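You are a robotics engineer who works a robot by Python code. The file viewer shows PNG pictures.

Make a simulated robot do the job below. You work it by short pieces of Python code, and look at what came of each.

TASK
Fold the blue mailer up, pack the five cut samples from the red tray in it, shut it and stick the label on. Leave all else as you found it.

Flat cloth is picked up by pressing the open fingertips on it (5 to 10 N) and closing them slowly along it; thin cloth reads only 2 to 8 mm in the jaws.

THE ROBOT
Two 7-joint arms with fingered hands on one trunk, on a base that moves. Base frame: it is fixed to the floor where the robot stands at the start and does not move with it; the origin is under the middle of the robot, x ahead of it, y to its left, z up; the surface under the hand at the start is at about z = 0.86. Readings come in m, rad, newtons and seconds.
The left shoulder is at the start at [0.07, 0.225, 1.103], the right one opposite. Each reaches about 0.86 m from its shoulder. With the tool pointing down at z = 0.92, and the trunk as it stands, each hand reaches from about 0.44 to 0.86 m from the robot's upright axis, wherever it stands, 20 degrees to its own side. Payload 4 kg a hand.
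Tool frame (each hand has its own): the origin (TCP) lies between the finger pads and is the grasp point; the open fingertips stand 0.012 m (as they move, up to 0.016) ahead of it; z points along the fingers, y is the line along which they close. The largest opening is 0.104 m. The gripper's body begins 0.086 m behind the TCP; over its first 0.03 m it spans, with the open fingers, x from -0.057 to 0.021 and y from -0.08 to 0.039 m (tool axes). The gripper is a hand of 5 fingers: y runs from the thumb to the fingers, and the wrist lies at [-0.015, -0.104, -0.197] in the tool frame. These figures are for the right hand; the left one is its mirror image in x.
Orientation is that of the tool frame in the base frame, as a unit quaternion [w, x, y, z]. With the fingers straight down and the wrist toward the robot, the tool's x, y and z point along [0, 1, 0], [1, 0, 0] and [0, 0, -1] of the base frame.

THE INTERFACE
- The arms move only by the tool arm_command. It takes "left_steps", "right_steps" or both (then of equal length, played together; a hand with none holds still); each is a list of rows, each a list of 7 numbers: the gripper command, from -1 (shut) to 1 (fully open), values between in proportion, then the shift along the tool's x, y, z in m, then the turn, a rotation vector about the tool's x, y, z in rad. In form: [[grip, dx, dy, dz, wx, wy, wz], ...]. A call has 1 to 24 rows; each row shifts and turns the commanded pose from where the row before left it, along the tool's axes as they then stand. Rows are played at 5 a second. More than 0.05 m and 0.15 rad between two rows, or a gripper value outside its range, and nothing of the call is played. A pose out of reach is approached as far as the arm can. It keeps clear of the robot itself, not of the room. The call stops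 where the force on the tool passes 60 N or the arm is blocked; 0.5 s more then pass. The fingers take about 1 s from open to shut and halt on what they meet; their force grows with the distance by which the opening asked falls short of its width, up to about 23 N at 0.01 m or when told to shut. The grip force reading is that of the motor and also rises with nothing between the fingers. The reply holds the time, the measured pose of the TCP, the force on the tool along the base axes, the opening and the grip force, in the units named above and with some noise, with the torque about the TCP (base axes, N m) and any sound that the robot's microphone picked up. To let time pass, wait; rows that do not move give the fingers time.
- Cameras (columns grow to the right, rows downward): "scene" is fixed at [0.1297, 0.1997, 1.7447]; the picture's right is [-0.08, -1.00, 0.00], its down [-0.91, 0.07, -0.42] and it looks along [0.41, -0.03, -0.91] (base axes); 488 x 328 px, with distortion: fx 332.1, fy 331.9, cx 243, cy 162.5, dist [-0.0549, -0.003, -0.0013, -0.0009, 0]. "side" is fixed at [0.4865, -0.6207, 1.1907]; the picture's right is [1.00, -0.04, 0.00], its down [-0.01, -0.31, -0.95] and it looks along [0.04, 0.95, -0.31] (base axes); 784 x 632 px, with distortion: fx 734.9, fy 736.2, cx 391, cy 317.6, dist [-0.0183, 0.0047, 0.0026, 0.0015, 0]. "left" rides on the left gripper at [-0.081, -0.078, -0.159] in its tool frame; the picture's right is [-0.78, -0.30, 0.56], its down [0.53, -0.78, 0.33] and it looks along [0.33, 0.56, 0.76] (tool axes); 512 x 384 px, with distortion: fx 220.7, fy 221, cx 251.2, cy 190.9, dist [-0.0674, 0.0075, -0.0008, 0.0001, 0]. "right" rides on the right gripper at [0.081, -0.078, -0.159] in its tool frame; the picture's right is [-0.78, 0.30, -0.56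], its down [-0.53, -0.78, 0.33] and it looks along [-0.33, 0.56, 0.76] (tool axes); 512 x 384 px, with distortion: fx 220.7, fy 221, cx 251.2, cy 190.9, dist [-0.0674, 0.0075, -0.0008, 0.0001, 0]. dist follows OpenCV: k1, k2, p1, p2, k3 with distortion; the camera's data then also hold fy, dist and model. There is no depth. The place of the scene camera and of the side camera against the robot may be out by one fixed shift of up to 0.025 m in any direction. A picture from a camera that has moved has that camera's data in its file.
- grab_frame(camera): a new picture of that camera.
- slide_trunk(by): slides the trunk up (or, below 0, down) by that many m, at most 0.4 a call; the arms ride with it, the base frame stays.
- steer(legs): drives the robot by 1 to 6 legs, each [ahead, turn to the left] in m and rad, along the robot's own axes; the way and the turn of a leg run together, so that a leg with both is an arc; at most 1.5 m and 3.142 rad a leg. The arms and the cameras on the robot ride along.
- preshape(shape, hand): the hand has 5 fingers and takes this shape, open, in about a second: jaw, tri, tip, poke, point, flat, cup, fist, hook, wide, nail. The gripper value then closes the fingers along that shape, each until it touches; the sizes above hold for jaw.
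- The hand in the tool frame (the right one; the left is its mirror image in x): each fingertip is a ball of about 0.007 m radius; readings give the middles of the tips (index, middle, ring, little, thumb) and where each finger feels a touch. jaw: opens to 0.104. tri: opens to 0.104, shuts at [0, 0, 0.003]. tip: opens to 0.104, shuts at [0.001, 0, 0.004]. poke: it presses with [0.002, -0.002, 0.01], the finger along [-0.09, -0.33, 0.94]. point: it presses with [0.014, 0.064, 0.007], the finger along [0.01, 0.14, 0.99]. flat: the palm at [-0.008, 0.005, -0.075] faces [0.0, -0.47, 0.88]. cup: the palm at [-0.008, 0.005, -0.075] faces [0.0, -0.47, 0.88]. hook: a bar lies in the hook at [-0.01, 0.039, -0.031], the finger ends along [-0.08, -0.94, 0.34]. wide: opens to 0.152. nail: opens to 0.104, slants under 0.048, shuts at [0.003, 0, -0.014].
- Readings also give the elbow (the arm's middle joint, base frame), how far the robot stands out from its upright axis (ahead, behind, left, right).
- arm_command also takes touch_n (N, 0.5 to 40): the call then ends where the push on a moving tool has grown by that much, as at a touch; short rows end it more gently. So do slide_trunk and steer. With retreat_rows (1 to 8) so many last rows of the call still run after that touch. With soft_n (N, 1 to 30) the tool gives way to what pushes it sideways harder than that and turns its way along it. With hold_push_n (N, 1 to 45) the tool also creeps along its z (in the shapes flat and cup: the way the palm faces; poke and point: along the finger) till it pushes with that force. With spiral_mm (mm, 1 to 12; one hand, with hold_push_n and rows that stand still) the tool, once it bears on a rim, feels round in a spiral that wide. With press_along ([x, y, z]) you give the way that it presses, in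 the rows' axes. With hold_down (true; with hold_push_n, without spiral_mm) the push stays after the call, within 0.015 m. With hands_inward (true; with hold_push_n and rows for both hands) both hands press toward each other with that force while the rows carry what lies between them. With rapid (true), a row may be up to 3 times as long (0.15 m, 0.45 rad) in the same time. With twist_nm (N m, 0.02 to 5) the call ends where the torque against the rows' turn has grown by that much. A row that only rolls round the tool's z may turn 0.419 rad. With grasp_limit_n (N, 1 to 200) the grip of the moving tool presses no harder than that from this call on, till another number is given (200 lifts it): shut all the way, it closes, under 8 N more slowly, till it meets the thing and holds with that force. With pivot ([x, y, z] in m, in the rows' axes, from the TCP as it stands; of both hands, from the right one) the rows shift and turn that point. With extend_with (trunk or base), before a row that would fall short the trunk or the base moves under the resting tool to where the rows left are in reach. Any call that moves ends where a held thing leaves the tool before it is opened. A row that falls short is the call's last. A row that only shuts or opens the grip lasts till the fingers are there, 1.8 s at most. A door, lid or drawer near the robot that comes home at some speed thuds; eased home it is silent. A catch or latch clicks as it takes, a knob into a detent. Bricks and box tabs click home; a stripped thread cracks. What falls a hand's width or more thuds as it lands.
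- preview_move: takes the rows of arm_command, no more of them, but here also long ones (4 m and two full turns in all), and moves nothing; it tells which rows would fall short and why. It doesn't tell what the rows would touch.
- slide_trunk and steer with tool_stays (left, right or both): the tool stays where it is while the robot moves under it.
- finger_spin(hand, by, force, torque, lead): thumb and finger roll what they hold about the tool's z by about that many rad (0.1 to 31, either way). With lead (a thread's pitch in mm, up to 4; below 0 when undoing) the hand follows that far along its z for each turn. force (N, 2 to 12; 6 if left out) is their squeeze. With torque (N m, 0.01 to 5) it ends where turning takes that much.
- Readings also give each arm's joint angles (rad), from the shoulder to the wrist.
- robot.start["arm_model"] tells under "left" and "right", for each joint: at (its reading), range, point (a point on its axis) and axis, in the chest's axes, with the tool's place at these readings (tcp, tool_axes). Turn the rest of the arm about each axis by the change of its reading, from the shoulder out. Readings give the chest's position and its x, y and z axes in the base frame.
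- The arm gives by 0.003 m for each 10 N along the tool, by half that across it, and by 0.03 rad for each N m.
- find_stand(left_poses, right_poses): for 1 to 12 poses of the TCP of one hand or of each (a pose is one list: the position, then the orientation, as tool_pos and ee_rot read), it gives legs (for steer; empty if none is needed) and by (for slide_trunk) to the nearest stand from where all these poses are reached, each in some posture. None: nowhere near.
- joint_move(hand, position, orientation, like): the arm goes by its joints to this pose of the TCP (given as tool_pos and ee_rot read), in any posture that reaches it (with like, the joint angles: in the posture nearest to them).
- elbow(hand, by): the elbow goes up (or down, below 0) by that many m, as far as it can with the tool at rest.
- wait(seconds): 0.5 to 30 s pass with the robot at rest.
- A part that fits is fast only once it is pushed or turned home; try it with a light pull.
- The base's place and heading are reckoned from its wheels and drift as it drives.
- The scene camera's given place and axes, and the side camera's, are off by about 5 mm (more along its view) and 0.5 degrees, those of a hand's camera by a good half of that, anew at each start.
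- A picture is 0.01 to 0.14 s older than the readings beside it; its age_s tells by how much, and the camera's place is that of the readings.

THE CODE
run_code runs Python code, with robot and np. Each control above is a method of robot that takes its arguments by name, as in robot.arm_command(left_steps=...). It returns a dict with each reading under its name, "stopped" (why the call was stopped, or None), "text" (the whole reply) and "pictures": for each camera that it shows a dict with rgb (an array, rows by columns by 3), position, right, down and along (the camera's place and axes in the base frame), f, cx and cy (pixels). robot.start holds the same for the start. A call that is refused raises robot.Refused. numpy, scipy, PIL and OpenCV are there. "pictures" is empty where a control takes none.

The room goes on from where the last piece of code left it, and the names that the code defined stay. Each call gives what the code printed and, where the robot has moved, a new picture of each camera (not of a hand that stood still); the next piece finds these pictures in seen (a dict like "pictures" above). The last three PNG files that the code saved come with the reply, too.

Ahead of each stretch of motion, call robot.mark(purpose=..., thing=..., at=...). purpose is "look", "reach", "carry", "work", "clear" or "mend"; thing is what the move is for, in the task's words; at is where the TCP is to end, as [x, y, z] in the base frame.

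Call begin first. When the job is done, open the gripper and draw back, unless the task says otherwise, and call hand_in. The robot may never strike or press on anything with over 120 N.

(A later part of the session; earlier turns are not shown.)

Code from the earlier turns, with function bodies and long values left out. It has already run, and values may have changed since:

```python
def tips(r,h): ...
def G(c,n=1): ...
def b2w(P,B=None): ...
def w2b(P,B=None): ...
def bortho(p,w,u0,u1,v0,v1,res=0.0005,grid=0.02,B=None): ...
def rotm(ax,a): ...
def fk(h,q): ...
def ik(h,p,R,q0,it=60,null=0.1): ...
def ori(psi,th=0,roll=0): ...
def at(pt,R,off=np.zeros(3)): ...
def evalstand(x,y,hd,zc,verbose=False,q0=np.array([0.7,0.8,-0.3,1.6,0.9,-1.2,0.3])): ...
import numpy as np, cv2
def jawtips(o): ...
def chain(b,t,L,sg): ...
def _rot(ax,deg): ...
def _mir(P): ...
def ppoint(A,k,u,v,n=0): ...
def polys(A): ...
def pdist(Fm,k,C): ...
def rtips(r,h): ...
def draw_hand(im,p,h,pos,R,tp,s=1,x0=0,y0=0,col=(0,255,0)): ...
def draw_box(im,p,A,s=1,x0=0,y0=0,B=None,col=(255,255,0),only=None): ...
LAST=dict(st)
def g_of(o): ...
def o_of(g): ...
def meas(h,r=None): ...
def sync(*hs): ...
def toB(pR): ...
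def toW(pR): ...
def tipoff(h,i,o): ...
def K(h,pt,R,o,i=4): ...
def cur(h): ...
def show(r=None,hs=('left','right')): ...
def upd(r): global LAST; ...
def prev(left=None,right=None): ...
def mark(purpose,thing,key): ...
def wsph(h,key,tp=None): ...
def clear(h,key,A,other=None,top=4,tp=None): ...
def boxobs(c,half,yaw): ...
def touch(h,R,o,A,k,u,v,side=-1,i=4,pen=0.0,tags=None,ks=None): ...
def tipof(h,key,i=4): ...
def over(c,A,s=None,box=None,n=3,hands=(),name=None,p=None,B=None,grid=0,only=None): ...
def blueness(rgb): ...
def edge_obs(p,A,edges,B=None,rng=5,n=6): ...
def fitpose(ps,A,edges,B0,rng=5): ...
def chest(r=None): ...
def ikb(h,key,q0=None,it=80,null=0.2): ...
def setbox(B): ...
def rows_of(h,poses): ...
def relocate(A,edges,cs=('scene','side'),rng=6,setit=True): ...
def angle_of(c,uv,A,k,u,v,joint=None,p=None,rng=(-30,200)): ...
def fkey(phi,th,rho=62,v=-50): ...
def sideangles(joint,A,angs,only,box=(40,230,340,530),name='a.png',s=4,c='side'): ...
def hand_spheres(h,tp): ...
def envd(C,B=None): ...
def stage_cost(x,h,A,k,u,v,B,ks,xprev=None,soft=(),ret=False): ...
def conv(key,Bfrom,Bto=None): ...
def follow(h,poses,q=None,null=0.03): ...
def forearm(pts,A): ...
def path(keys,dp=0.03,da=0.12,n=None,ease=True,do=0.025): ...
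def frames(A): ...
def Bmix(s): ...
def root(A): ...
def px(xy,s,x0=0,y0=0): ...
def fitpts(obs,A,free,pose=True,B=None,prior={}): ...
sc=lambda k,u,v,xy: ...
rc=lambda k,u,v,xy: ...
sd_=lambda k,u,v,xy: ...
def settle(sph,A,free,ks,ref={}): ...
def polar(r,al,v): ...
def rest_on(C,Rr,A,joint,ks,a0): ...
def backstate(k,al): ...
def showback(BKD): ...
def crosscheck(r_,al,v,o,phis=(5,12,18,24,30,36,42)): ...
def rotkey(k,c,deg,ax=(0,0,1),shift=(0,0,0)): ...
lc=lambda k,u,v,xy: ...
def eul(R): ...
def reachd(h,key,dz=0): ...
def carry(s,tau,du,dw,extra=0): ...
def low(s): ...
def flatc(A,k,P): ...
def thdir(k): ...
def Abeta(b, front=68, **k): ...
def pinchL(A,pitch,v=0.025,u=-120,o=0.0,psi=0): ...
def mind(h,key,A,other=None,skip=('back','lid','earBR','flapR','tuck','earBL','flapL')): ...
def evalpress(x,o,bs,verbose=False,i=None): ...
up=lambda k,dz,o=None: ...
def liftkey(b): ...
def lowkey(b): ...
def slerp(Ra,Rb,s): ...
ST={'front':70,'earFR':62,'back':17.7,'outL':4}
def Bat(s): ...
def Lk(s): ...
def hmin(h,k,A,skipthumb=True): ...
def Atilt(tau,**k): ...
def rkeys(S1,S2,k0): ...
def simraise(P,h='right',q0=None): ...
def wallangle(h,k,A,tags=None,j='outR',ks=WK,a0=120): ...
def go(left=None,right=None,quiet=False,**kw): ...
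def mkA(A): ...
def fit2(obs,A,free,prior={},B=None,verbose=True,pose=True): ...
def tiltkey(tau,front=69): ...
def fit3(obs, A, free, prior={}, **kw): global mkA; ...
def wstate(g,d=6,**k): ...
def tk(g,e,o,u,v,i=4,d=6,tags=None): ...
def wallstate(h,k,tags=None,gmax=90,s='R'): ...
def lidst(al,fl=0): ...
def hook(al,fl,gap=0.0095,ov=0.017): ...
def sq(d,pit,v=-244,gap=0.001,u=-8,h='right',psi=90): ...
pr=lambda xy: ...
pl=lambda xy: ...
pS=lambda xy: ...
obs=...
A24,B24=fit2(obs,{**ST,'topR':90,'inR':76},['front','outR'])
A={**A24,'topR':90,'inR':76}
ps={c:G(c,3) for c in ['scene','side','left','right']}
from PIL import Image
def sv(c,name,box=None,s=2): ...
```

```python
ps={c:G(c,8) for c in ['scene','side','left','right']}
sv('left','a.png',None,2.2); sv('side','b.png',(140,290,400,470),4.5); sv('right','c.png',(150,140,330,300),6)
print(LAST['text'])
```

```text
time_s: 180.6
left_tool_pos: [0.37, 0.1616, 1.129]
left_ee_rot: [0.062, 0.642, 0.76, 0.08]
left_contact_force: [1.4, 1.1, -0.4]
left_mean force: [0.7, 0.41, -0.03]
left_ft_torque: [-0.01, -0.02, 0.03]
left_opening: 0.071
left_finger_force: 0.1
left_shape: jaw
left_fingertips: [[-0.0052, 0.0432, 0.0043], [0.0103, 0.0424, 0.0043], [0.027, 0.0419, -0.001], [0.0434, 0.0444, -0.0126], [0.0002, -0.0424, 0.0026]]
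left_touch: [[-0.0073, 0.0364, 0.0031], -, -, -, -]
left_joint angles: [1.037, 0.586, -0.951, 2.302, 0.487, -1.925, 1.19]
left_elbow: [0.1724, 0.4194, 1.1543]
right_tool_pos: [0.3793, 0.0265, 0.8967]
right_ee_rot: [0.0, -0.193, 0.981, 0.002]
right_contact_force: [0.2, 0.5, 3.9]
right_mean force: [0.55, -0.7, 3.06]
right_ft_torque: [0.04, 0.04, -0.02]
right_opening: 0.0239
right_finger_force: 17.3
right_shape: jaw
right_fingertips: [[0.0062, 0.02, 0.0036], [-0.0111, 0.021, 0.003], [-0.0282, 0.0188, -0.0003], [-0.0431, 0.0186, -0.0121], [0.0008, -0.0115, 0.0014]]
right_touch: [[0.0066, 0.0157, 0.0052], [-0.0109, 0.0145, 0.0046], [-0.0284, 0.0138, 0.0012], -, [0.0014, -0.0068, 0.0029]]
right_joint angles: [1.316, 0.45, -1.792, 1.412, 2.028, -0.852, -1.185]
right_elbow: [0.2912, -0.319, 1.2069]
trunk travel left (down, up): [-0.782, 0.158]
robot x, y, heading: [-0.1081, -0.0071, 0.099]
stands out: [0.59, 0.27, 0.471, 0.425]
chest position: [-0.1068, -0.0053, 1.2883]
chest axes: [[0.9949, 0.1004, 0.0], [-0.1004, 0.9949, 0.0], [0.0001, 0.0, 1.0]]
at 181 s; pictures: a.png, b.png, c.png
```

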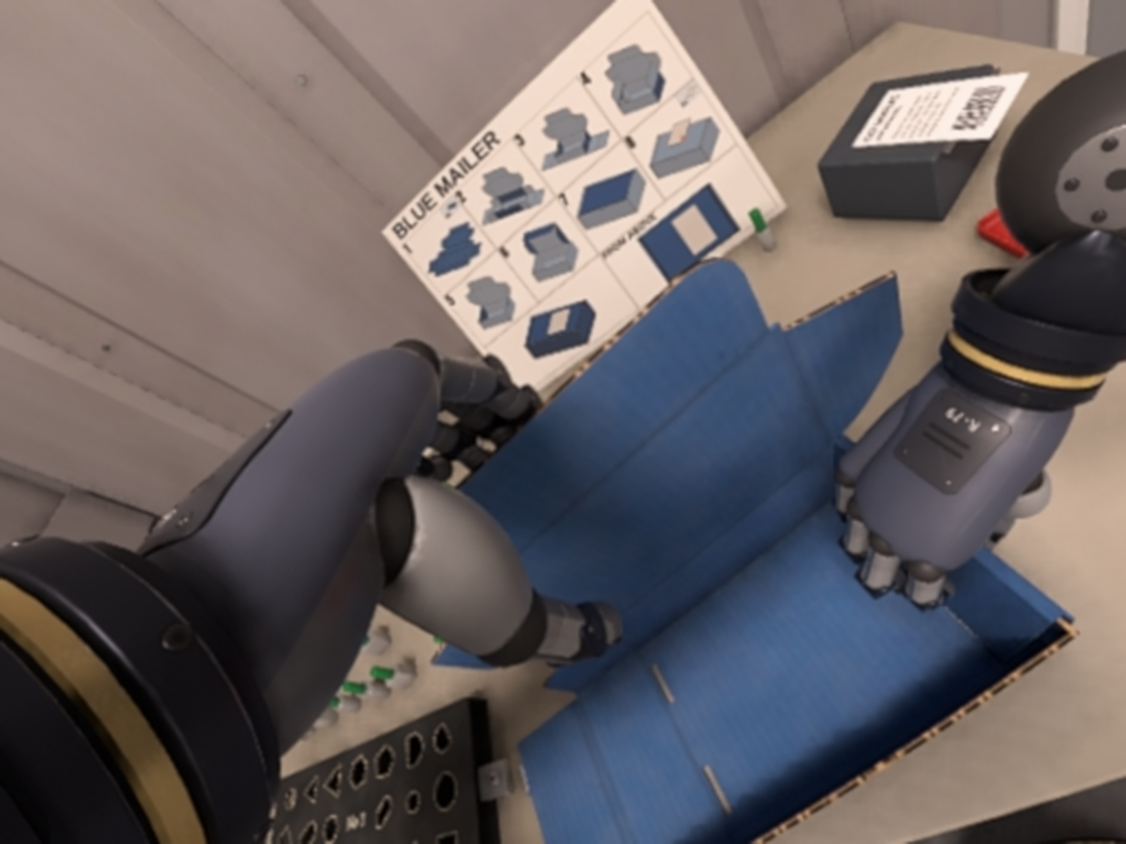

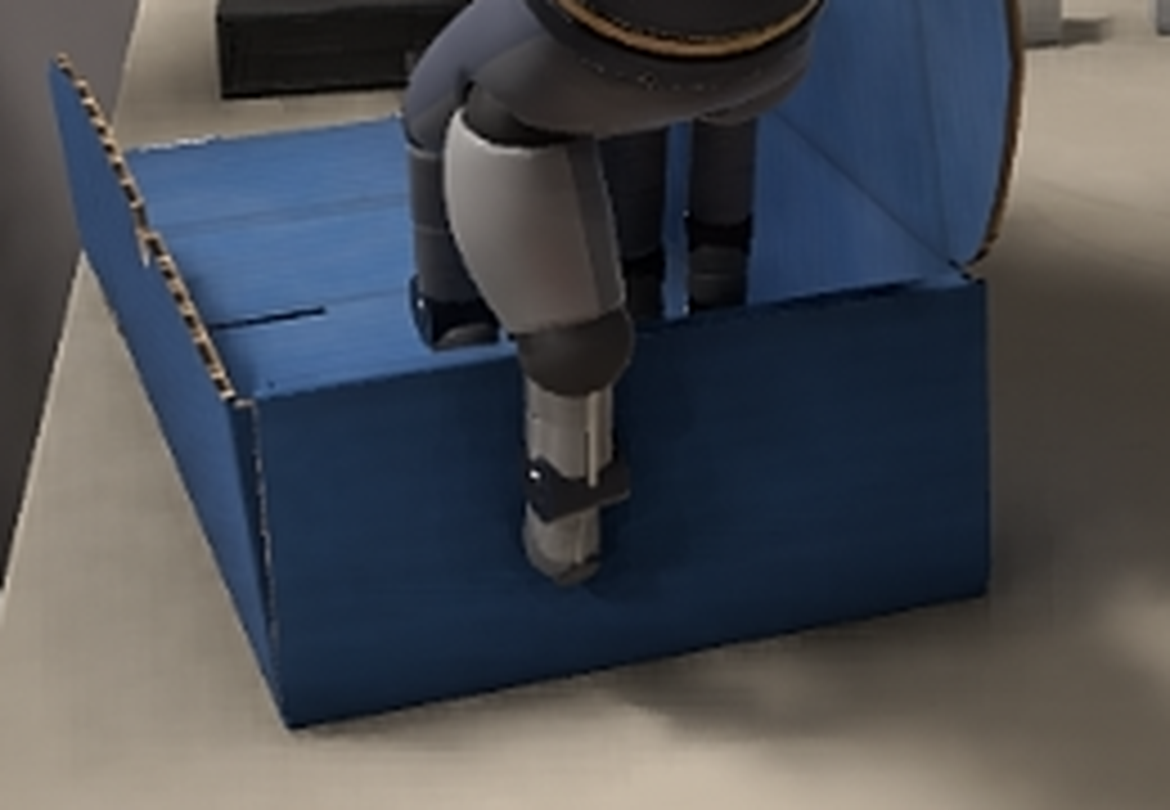

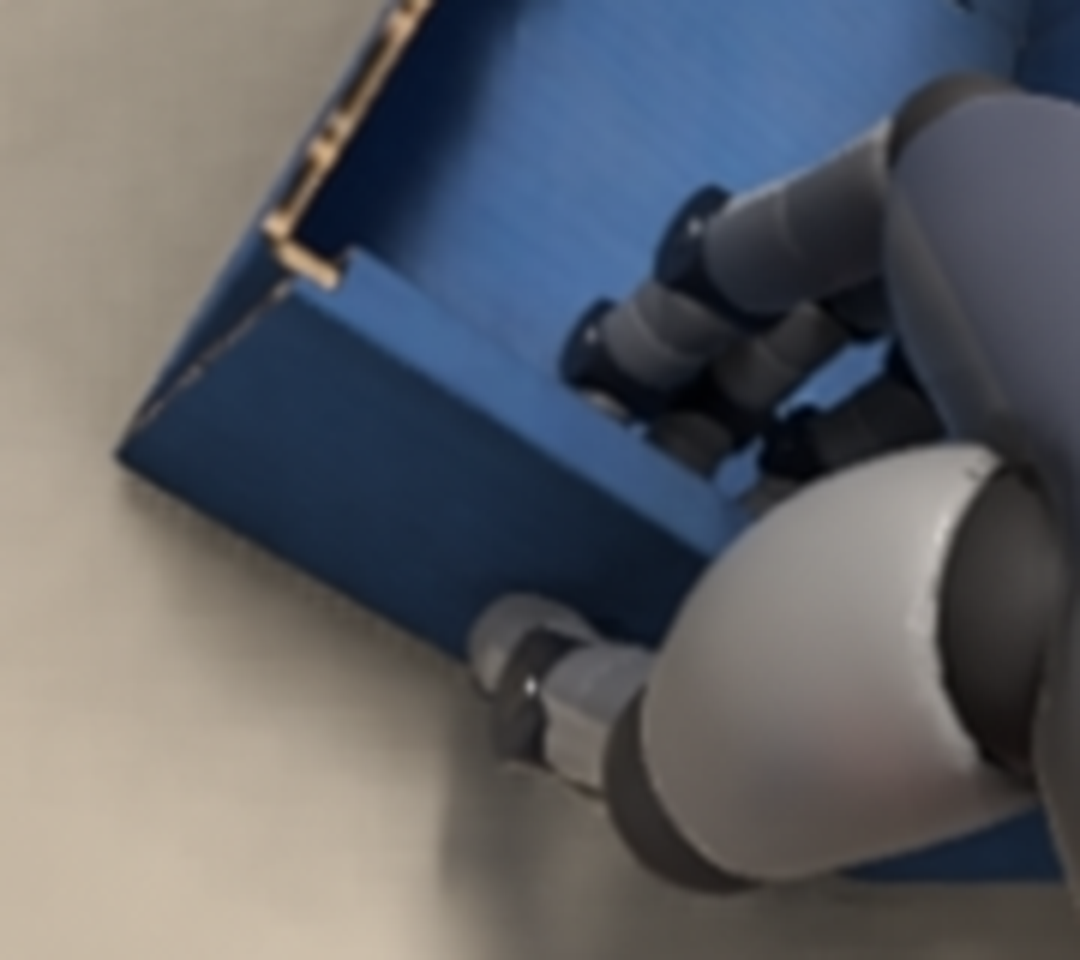

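```python
im=ps['left']['rgb'].astype(float)
c=im[225:320,405:500]; c=np.clip((c/160)**0.7*255,0,255)
Image.fromarray(c.astype(np.uint8)).resize((1140,1140),Image.BICUBIC).save('a.png')
A={**ST,'front':85.3,'topR':90,'inR':74}
over('left',A,s=12,box=(405,225,500,320),name='b.png',p=ps['left'])
over('right',A,s=8,box=(150,160,290,280),name='c.png',p=ps['right'])
```

```text
at 181 s; pictures: a.png, b.png, c.png
```

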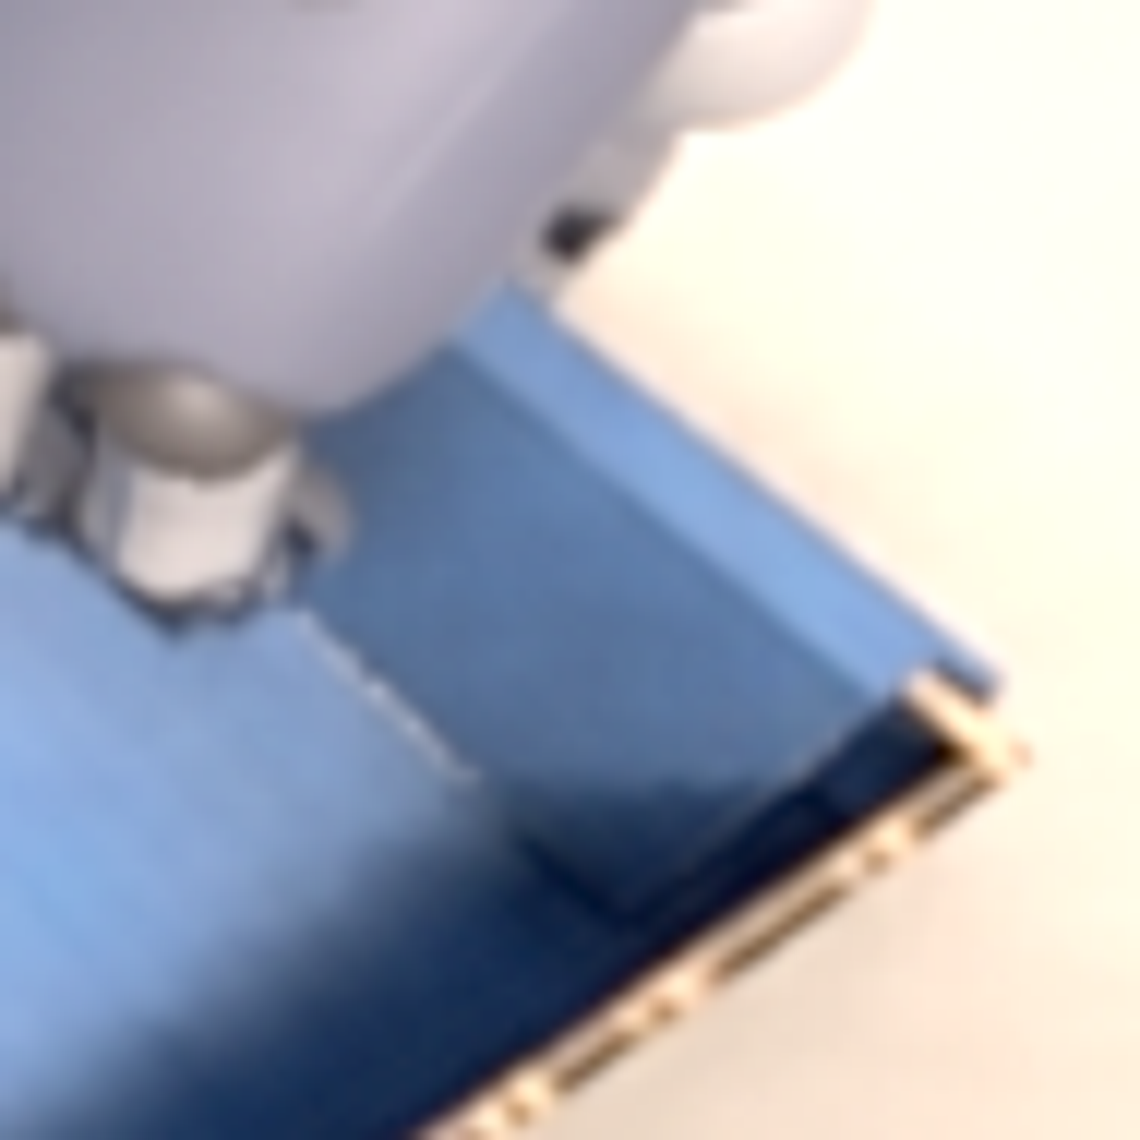

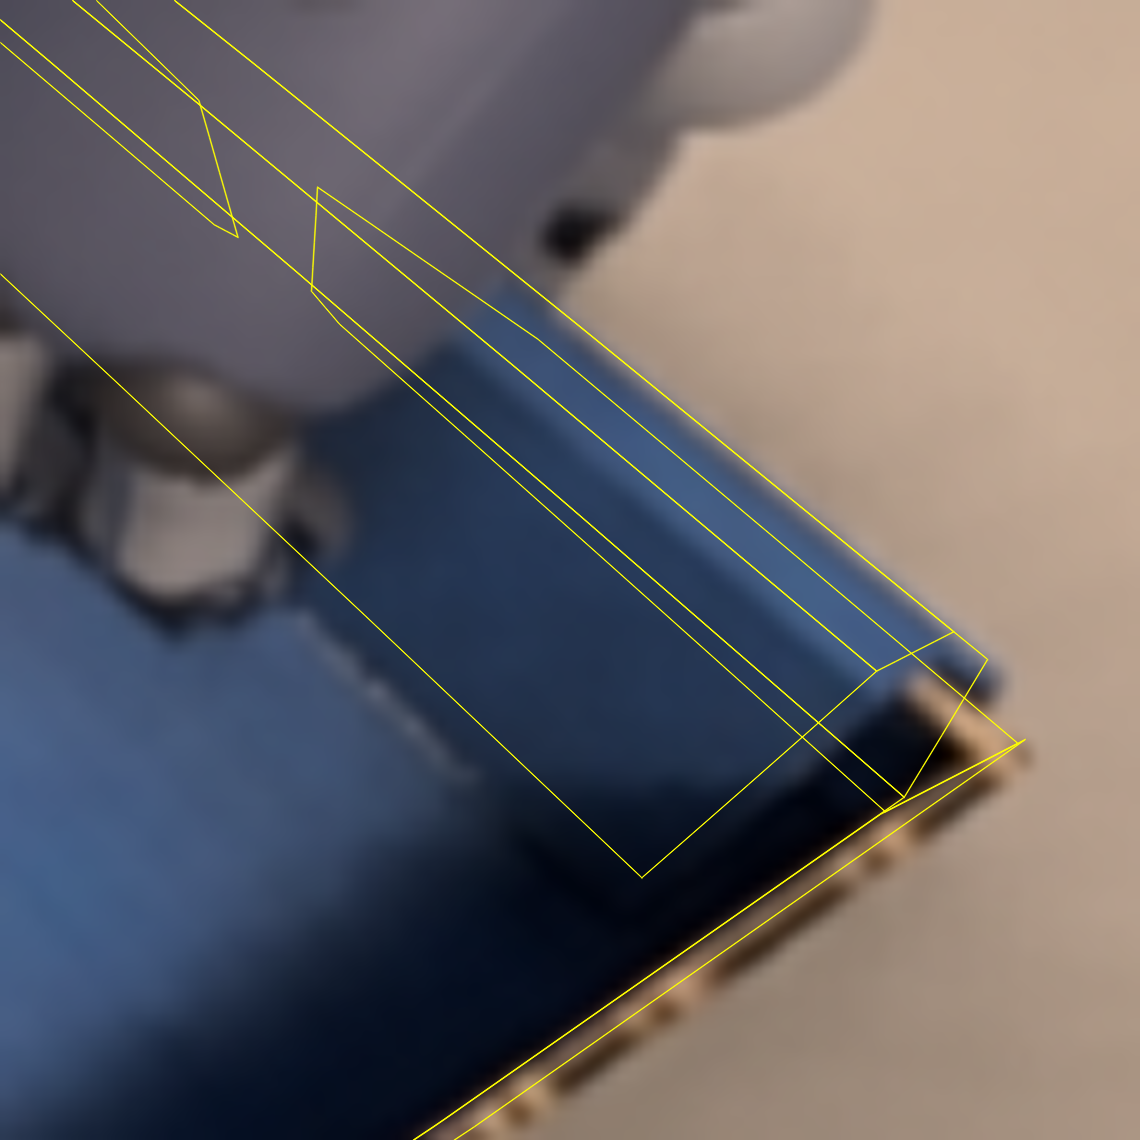

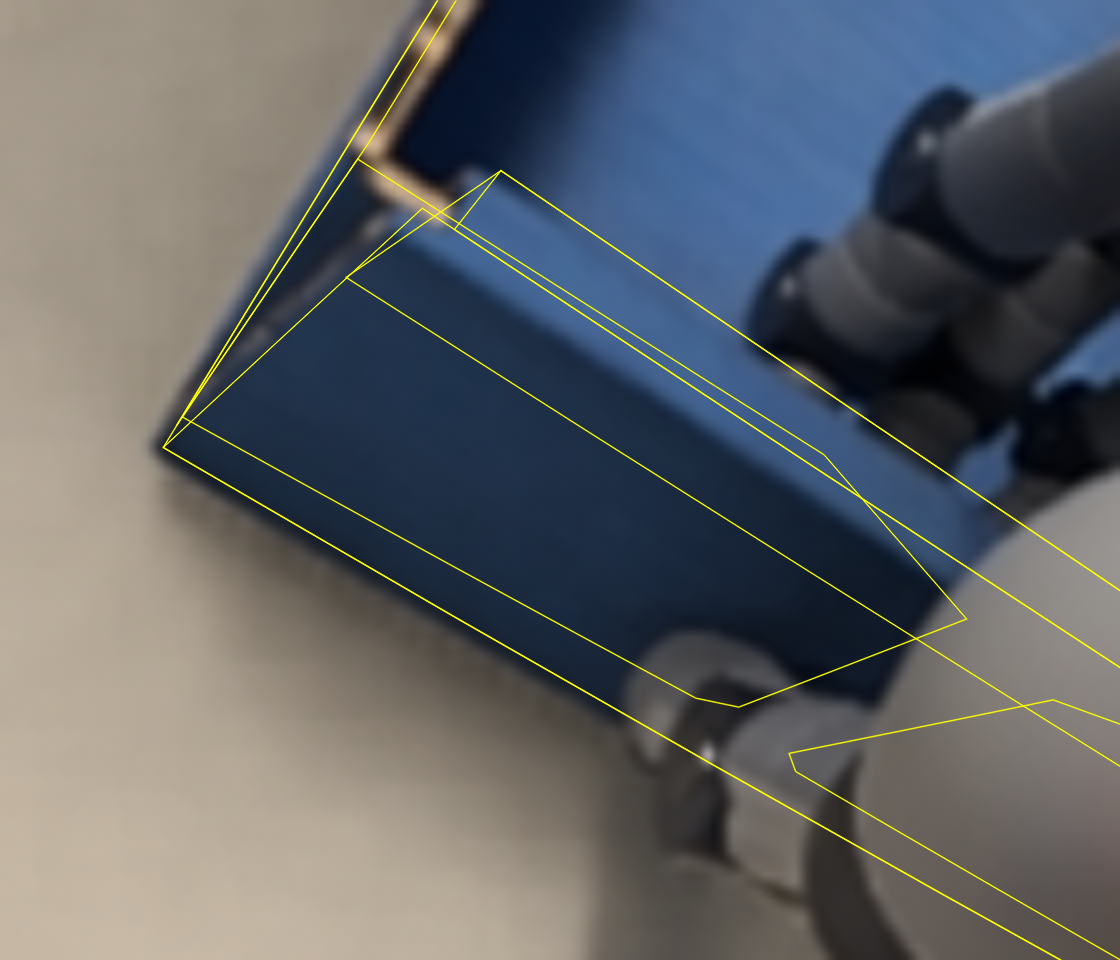

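```python
k=cur('right'); mark('work','right inner wall of the blue mailer',k)
r=go(right=[(k[0],k[1],0.0)]*5)
print(r['right_fingertips'], r['right_ft_torque'])
```

```text
t 182.1 stopped: None
right tcp [ -19.4 -112.2   36.3] err [ 0.2 -0.1  1.9] rot err 0.010 F [ 0.3 -1.9  2.2] open 0.0197 ff 23.0 
    thumb [ -20.1 -121.7   34.4] index [-25.6 -94.5  32.7] q [ 1.32  0.45 -1.79  1.41  2.03 -0.85 -1.19] elbow [ 0.29 -0.32  1.21]
   | left_mean force: [0.28, 0.25, 0.15]
   | left_touch: [[-0.0075, 0.0353, 0.0025], -, -, -, -]
   | right_mean force: [0.58, -1.71, 3.64]
   | right_touch: [[0.0062, 0.0137, 0.0046], [-0.0111, 0.0141, 0.004], [-0.0263, 0.0126, 0.0007], -, [0.0008, -0.0045, 0.0003]]
   | right joints allow a turn about the tool's z of: [0.524, -2.094]
[[0.0059, 0.0178, 0.0037], [-0.011, 0.019, 0.0038], [-0.0265, 0.0181, -0.001], [-0.0427, 0.0163, -0.0118], [0.0008, -0.0095, 0.0018]] [0.07, 0.03, 0.01]
at 182 s; pictures: scene, right, side
```

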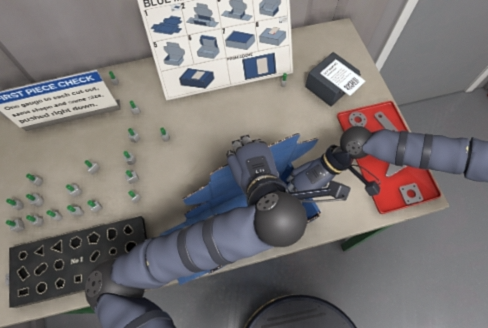

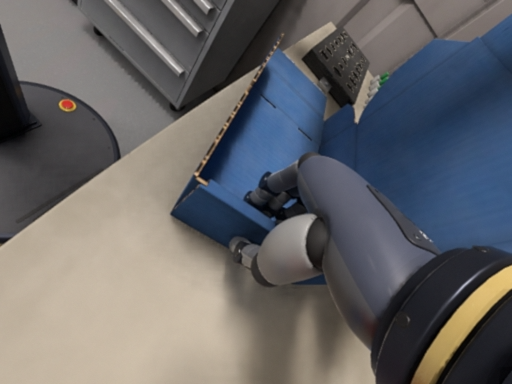

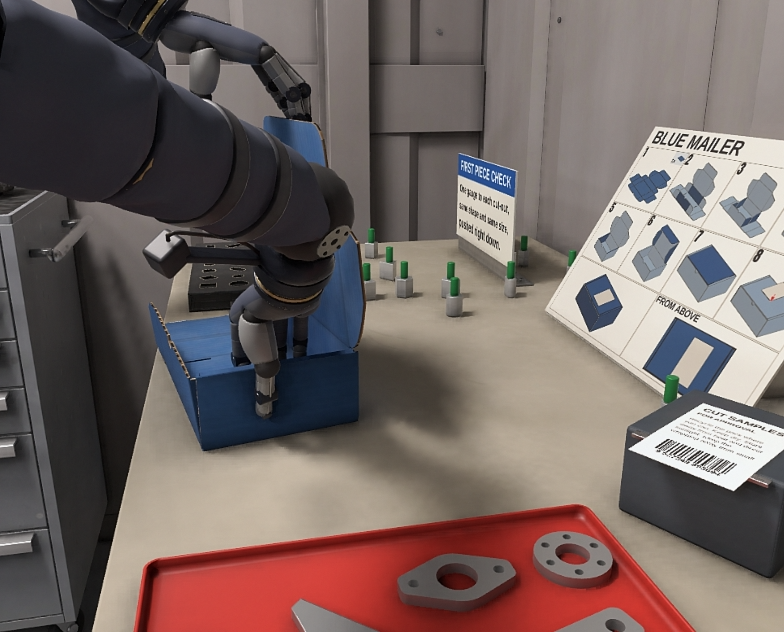

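```python
old=ps
ps={c:G(c,8) for c in ['left','right','side']}
def gz(p,box,s,mx=160,g=0.7):
    c=p['rgb'].astype(float)[box[1]:box[3],box[0]:box[2]]; c=np.clip((c/mx)**g*255,0,255)
    return np.array(Image.fromarray(c.astype(np.uint8)).resize((int(c.shape[1]*s),int(c.shape[0]*s)),Image.BICUBIC))
Image.fromarray(np.hstack([gz(old['left'],(405,235,500,320),8),gz(ps['left'],(405,235,500,320),8)])).save('a.png')
Image.fromarray(np.hstack([gz(old['right'],(165,160,275,260),7),gz(ps['right'],(165,160,275,260),7)])).save('b.png')
Image.fromarray(np.hstack([gz(old['side'],(180,335,370,460),4),gz(ps['side'],(180,335,370,460),4)])).save('c.png')
```

```text
at 182 s; pictures: a.png, b.png, c.png
```

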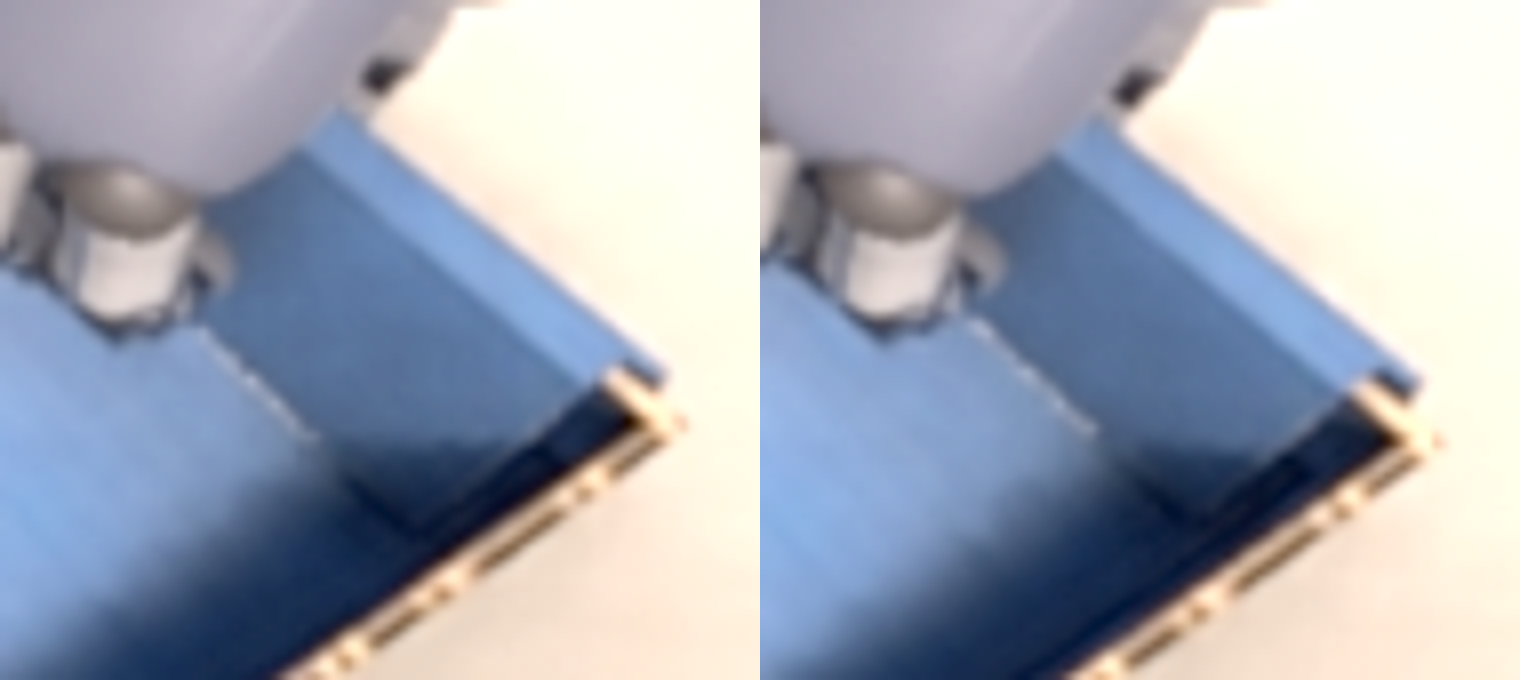

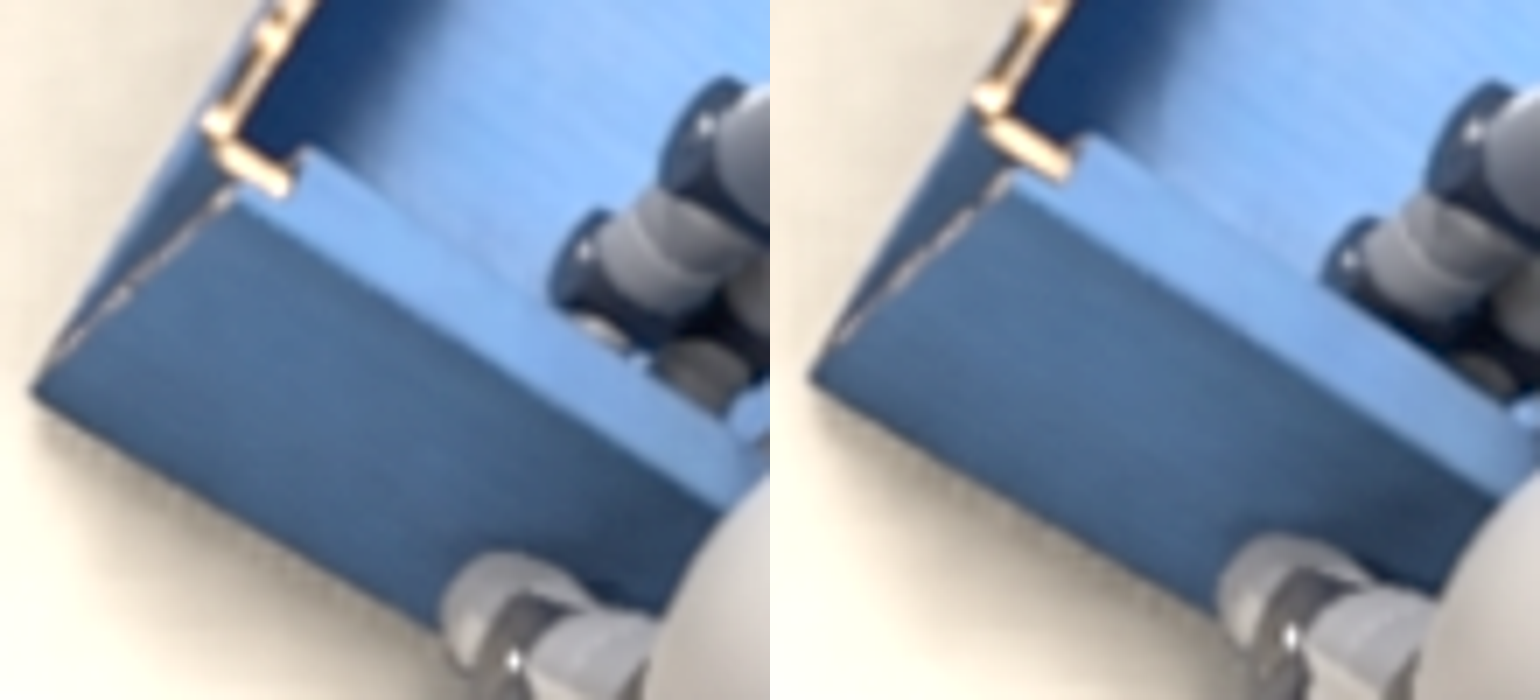

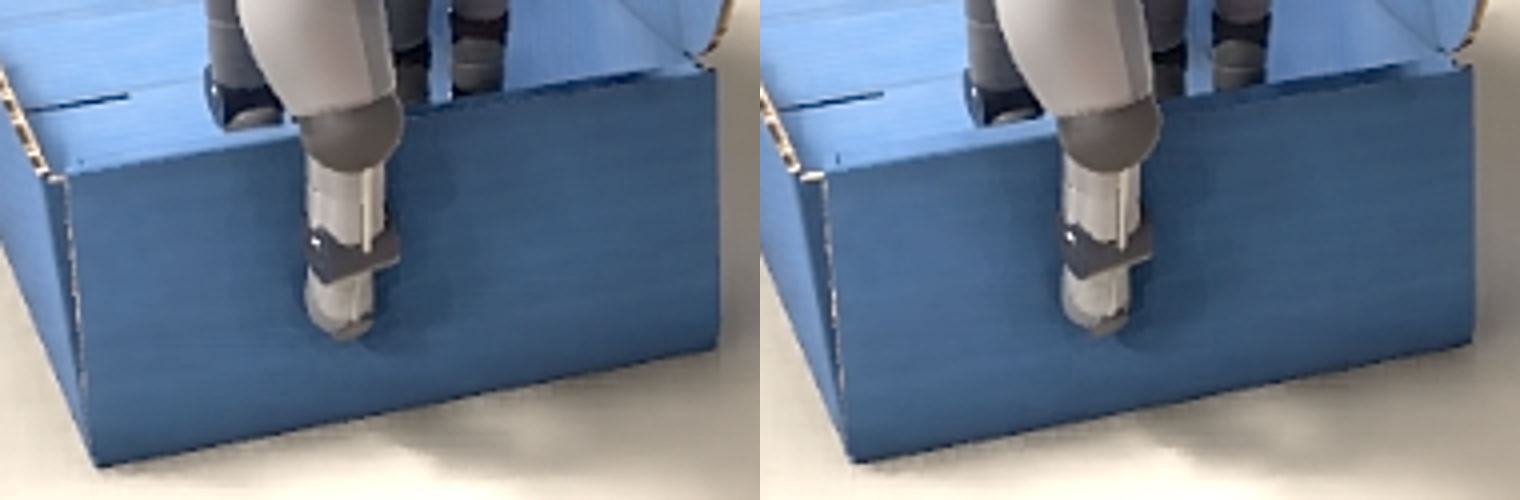

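```python
A={**ST,'front':86,'outR':91,'topR':78,'inR':87}
print(np.round(ppoint(A,'inR',0,-272)*1e3,1), np.round(ppoint(A,'inR',0,-199)*1e3,1))
print(np.round(w2b(tips(LAST,'right'))*1e3,1))
print(clear('right',(meas('right')[0]*0+toB(meas('right'))[0],cur('right')[1],0.015),A,cur('left'),top=8))
for pit in (0,-8,-15,-22):
  for wf in (25,18,12):
    o=0.024
    k=K('right',np.array([-0.008,-0.090,wf/1e3]),ori(91,pit,0),o,1)
    th=tipof('right',k); k=(k[0]+[0,-0.1235-th[1],0],k[1],o)
    print(pit,wf,'thumb',np.round(tipof('right',k)*1e3,1),'mid',np.round(tipof('right',k,1)*1e3,1),clear('right',k,A,cur('left'),top=7))
```

```text
[  0.  -92.2   5.9] [   0.  -109.8   76.7]
[[ -25.6  -94.5   32.7]
 [  -8.8  -93.    32.7]
 [   6.7  -93.7   37.5]
 [  23.   -95.3   48.3]
 [ -20.1 -121.7   34.4]]
inR/index3 -7 outR/thumb3 1 earFR/thumb3 3 inR/index2 4 earBR/ring3 11 outR/thumb2 11 earFR/thumb2 13 topR/thumb2 17
0 25 thumb [ -18.3 -123.5   26.2] mid [ -8.  -85.3  25. ] outR/thumb3 -2 earFR/thumb3 0 inR/index3 3 outR/thumb2 8 earFR/thumb2 10 base/middle3 12 topR/thumb1 13
0 18 thumb [ -18.3 -123.5   19.2] mid [ -8.  -85.3  18. ] outR/thumb3 -3 earFR/thumb3 0 inR/index3 1 base/middle3 5 outR/thumb2 7 table/middle3 8 earFR/thumb2 10
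0 12 thumb [ -18.3 -123.5   13.2] mid [ -8.  -85.3  12. ] outR/thumb3 -3 base/middle3 -1 inR/index3 -0 earFR/thumb3 0 table/middle3 2 outR/thumb2 7 topR/thumb1 9
-8 25 thumb [ -18.3 -123.5   31.5] mid [ -8.  -85.9  25. ] outR/thumb3 -2 earFR/thumb3 0 inR/index3 2 outR/thumb2 5 topR/thumb2 6 earFR/thumb2 7 inR/thumb2 12
-8 18 thumb [ -18.3 -123.5   24.5] mid [ -8.  -85.9  18. ] outR/thumb3 -2 earFR/thumb3 0 inR/index3 0 outR/thumb2 5 base/middle3 5 topR/thumb1 5 earFR/thumb2 7
-8 12 thumb [ -18.3 -123.5   18.5] mid [ -8.  -85.9  12. ] outR/thumb3 -3 inR/index3 -1 base/middle3 -1 earFR/thumb3 0 table/middle3 2 outR/thumb1 2 topR/thumb1 3
-15 25 thumb [ -18.4 -123.5   36. ] mid [ -8.  -86.9  25. ] outR/thumb3 -2 earFR/thumb3 0 outR/thumb2 0 inR/index3 1 topR/thumb2 1 earFR/thumb2 3 inR/thumb2 7
-15 18 thumb [ -18.4 -123.5   29. ] mid [ -8.  -86.9  18. ] outR/thumb3 -2 inR/index3 -1 outR/thumb2 -0 earFR/thumb3 0 topR/thumb2 0 earFR/thumb2 2 base/middle3 5
-15 12 thumb [ -18.4 -123.5   23. ] mid [ -8.  -86.9  12. ] outR/thumb3 -3 inR/index3 -2 outR/thumb1 -2 topR/thumb1 -1 base/middle3 -1 earFR/thumb3 0 earFR/thumb2 1
-22 25 thumb [ -18.4 -123.5   40.4] mid [ -8.  -88.5  25. ] outR/thumb2 -3 topR/thumb2 -2 outR/thumb3 -2 inR/index3 -0 earFR/thumb3 0 earFR/thumb2 0 inR/thumb2 3
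-22 18 thumb [ -18.4 -123.5   33.4] mid [ -8.  -88.5  18. ] outR/thumb2 -5 topR/thumb2 -4 outR/thumb3 -2 inR/index3 -2 earFR/thumb2 -1 earFR/thumb3 0 inR/thumb2 1
-22 12 thumb [ -18.4 -123.5   27.4] mid [ -8.  -88.5  12. ] outR/thumb2 -6 topR/thumb2 -6 inR/index3 -4 earFR/thumb2 -3 outR/thumb3 -2 base/index3 -1 inR/thumb2 -0
at 182 s; pictures: none, as the robot has not moved
```

```python
k0=cur('right'); o=0.0225
def pk(pit,wf,vt,o,u=-0.008,psi=91):
    k=K('right',np.array([u,-0.090,wf]),ori(psi,pit,0),o,1)
    th=tipof('right',k); return (k[0]+[0,vt-th[1],0],k[1],o)
k1=pk(-2,0.031,-0.1245,o); k2=pk(-10,0.015,-0.1245,o)
k3=(k2[0]+[0,-0.008,0.0005],ori(91,-7,0),0.0)
for k in (k0,k1,k2,k3): print(np.round(k[0]*1e3,1),clear('right',k,A,cur('left'),top=6))
mark('work','right inner wall of the blue mailer',k3)
P=[k1,k1]+path([k1,k2],dp=0.006,da=0.05,n=4)
r=go(right=P)
print(r['right_fingertips'])
Q=[(k2[0]+(k3[0]-k2[0])*f,slerp(k2[1],k3[1],f) if False else ori(91,-10+3*f,0),0.0) for f in (0.15,0.4,0.65,0.85,1,1,1,1,1,1)]
```

```text
[ -19.6 -112.1   34.4] inR/index3 -9 outR/thumb3 -7 inR/index2 -6 earFR/thumb3 -4 earBR/ring3 3 outR/thumb2 4
[ -18.7 -106.2   35.6] outR/thumb3 -1 earFR/thumb3 1 inR/index3 2 outR/thumb2 8 earFR/thumb2 10 topR/thumb2 12
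[ -18.7 -106.    22.1] inR/index3 -3 outR/thumb3 -2 earFR/thumb3 1 base/middle3 2 outR/thumb1 4 topR/thumb1 4
[ -18.7 -114.    22.6] inR/index2 -9 inR/index3 -8 outR/thumb3 -5 earFR/thumb3 -2 earBR/ring3 1 outR/thumb2 3
t 183.7 stopped: None
right tcp [ -17.9 -104.5   25.2] err [0.8 1.5 3.1] rot err 0.005 F [-0.6  1.3  4.7] open 0.0239 ff 4.4 
    thumb [ -17.5 -119.3   25.6] index [-24.1 -84.8  17.2] q [ 1.4   0.34 -1.93  1.41  1.9  -0.83 -0.98] elbow [ 0.3  -0.28  1.23]
   | right_touch: [[0.0061, 0.0156, 0.0067], [-0.0108, 0.0163, 0.0056], -, -, [-0.0002, -0.0083, 0.0009]]
   | right joints allow a turn about the tool's z of: [0.349, -2.269]
[[0.0058, 0.0209, 0.0045], [-0.01, 0.0218, 0.0038], [-0.0268, 0.0208, -0.001], [-0.0424, 0.0177, -0.0127], [-0.0002, -0.0146, 0.0021]]
at 184 s; pictures: scene, right, side
```

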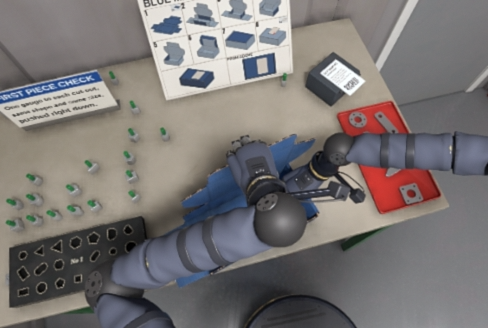

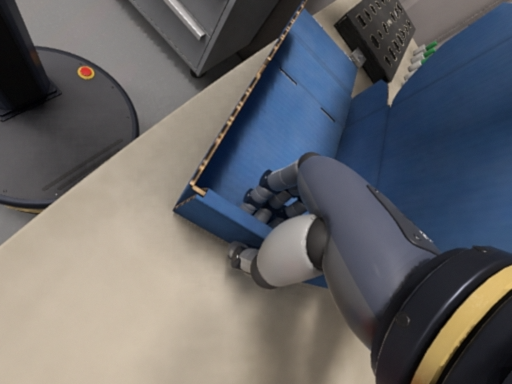

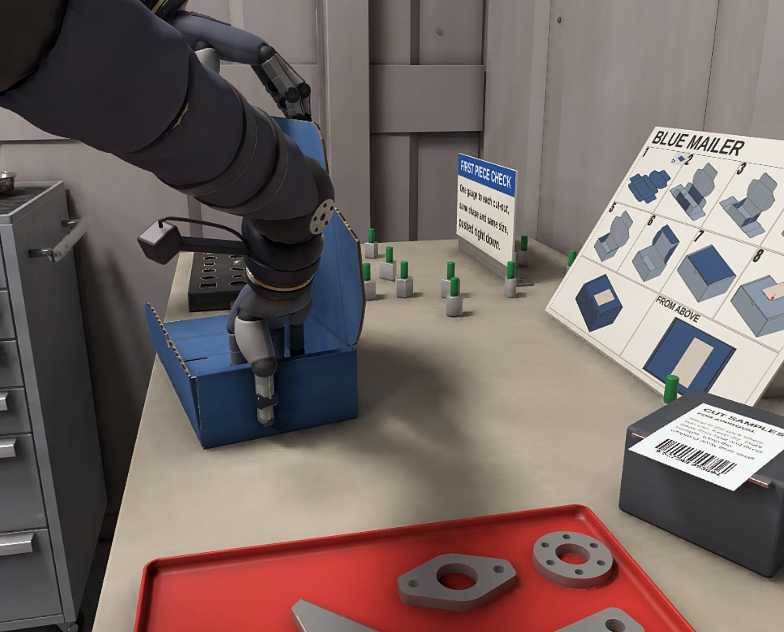

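```python
k3=(k2[0]+[0,-0.012,0.002],ori(91,-7,0),0.0)
mark('work','right inner wall of the blue mailer',k3)
Q=[(k2[0]+(k3[0]-k2[0])*f,ori(91,-10+3*f,0),0.0) for f in (0.15,0.35,0.55,0.75,0.9,1,1,1,1,1)]
r=go(right=Q)
print(r['right_fingertips'], r['right_ft_torque'])
old=ps; ps={c:G(c,6) for c in ['left','right','side']}
Image.fromarray(np.hstack([gz(old['left'],(405,235,500,320),8),gz(ps['left'],(405,235,500,320),8)])).save('a.png')
```

```text
t 186.0 stopped: None
right tcp [ -18.5 -118.5   23.9] err [ 0.2 -0.5 -0.2] rot err 0.002 F [-0.4  0.1  0.4] open 0.014 ff 23.2 
    thumb [ -19.7 -123.3   24.8] index [ -25.2 -104.6   19.3] q [ 1.37  0.39 -1.88  1.41  1.94 -0.84 -1.07] elbow [ 0.3  -0.3   1.22]
   | left_mean force: [0.04, 0.04, 0.08]
   | right_mean force: [-0.46, 0.13, 0.05]
   | right_touch: [[0.0061, 0.0106, 0.0044], [-0.0102, 0.0095, 0.0031], [-0.0276, 0.0097, 0.0003], [-0.0431, 0.0086, -0.0118], [0.0007, 0.0002, -0.0005]]
   | right joints allow a turn about the tool's z of: [0.349, -2.269]
[[0.0065, 0.0145, 0.0029], [-0.011, 0.0153, 0.0023], [-0.0271, 0.0151, -0.0013], [-0.0426, 0.0137, -0.0122], [0.0013, -0.0048, -0.0003]] [0.0, 0.07, 0.09]
at 186 s; pictures: scene, right, side, a.png
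```

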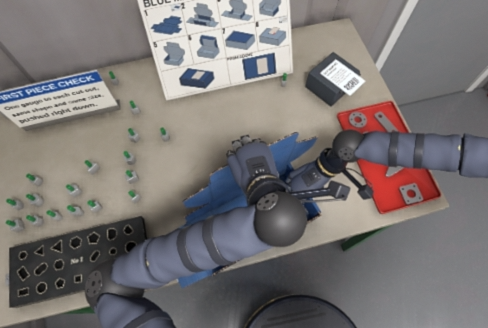

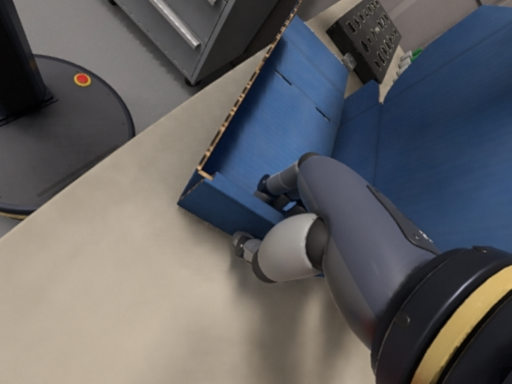

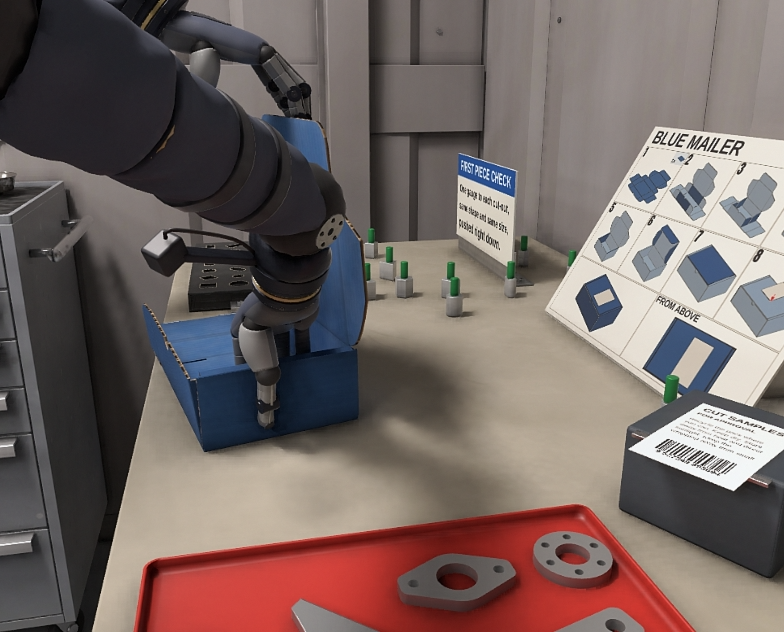

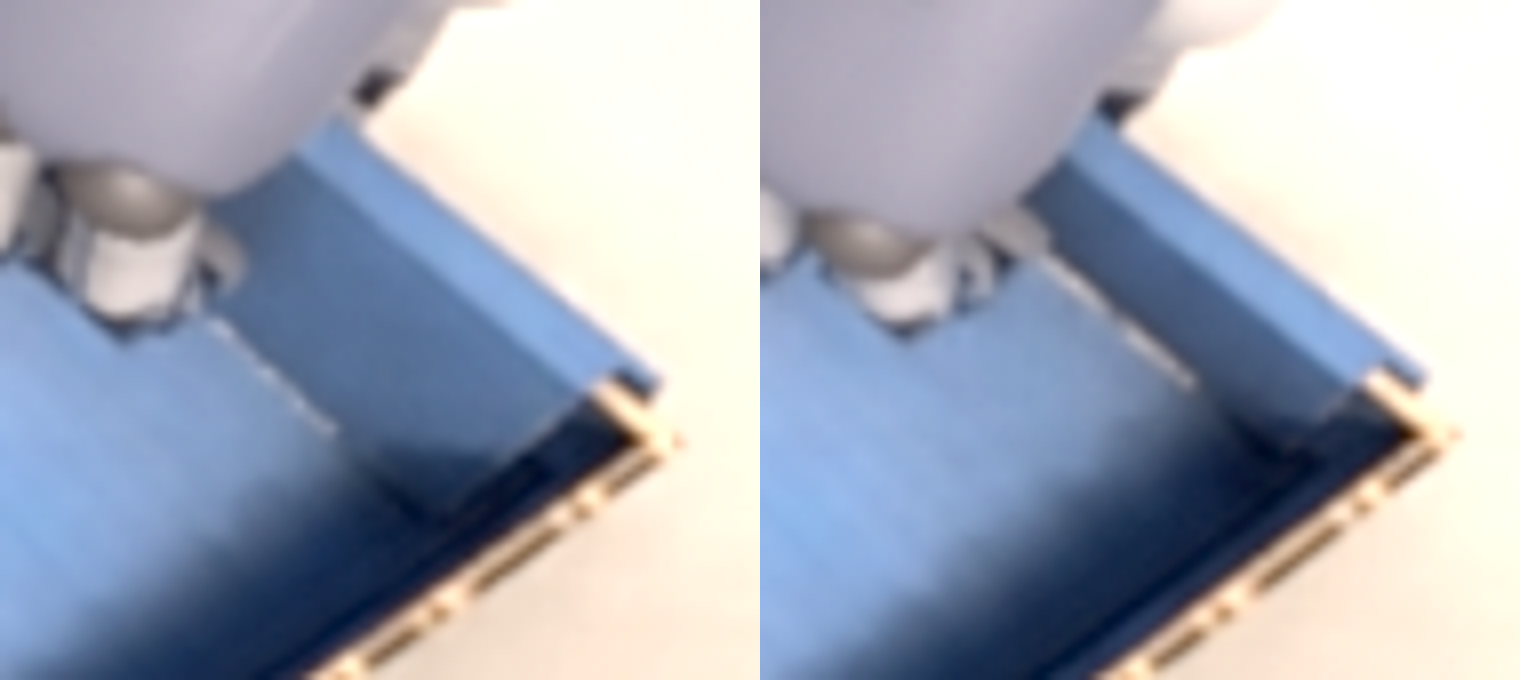

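```python
k0=cur('right'); c=tipof('right',k0)
k4=K('right',c+[0,0,-0.004],ori(91,-12,0),0.0)
print(np.round(tipof('right',k4,1)*1e3,1),np.round(tipof('right',k0,1)*1e3,1))
mark('work','right inner wall of the blue mailer',k4)
r=go(right=path([k0,k4],n=5,ease=False)+[k4])
print(r['right_fingertips'], r['right_ft_torque'])
old=ps; ps={c:G(c,6) for c in ['left','right','side']}
Image.fromarray(np.hstack([gz(old['left'],(405,235,500,320),8),gz(ps['left'],(405,235,500,320),8)])).save('a.png')
Image.fromarray(np.hstack([gz(old['side'],(180,335,370,460),4),gz(ps['side'],(180,335,370,460),4)])).save('c.png')
```

```text
[  -7.8 -111.7   14.1] [  -7.8 -111.4   19.3]
t 187.5 stopped: None
right tcp [ -16.9 -118.    25.5] err [ 1.8 -0.2  6. ] rot err 0.007 F [1.2 1.6 6.1] open 0.0136 ff 23.5 
    thumb [ -18.2 -124.5   26.5] index [ -23.6 -104.5   19.7] q [ 1.41  0.35 -1.93  1.42  1.87 -0.84 -0.97] elbow [ 0.3  -0.29  1.23]
   | left_touch: [[-0.0074, 0.0363, 0.0042], -, -, -, -]
   | right_touch: [[0.006, 0.0103, 0.0039], [-0.0108, 0.0098, 0.0032], [-0.0275, 0.0088, -0.0004], [-0.0431, 0.0073, -0.0106], [0.0002, -0.0013, 0.0]]
   | right joints allow a turn about the tool's z of: [0.349, -2.269]
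[[0.0065, 0.0145, 0.0029], [-0.0114, 0.0149, 0.0025], [-0.0271, 0.0151, -0.0013], [-0.043, 0.0132, -0.0131], [0.0014, -0.0065, 0.0003]] [0.13, 0.07, 0.05]
at 188 s; pictures: scene, right, side, a.png, c.png
```

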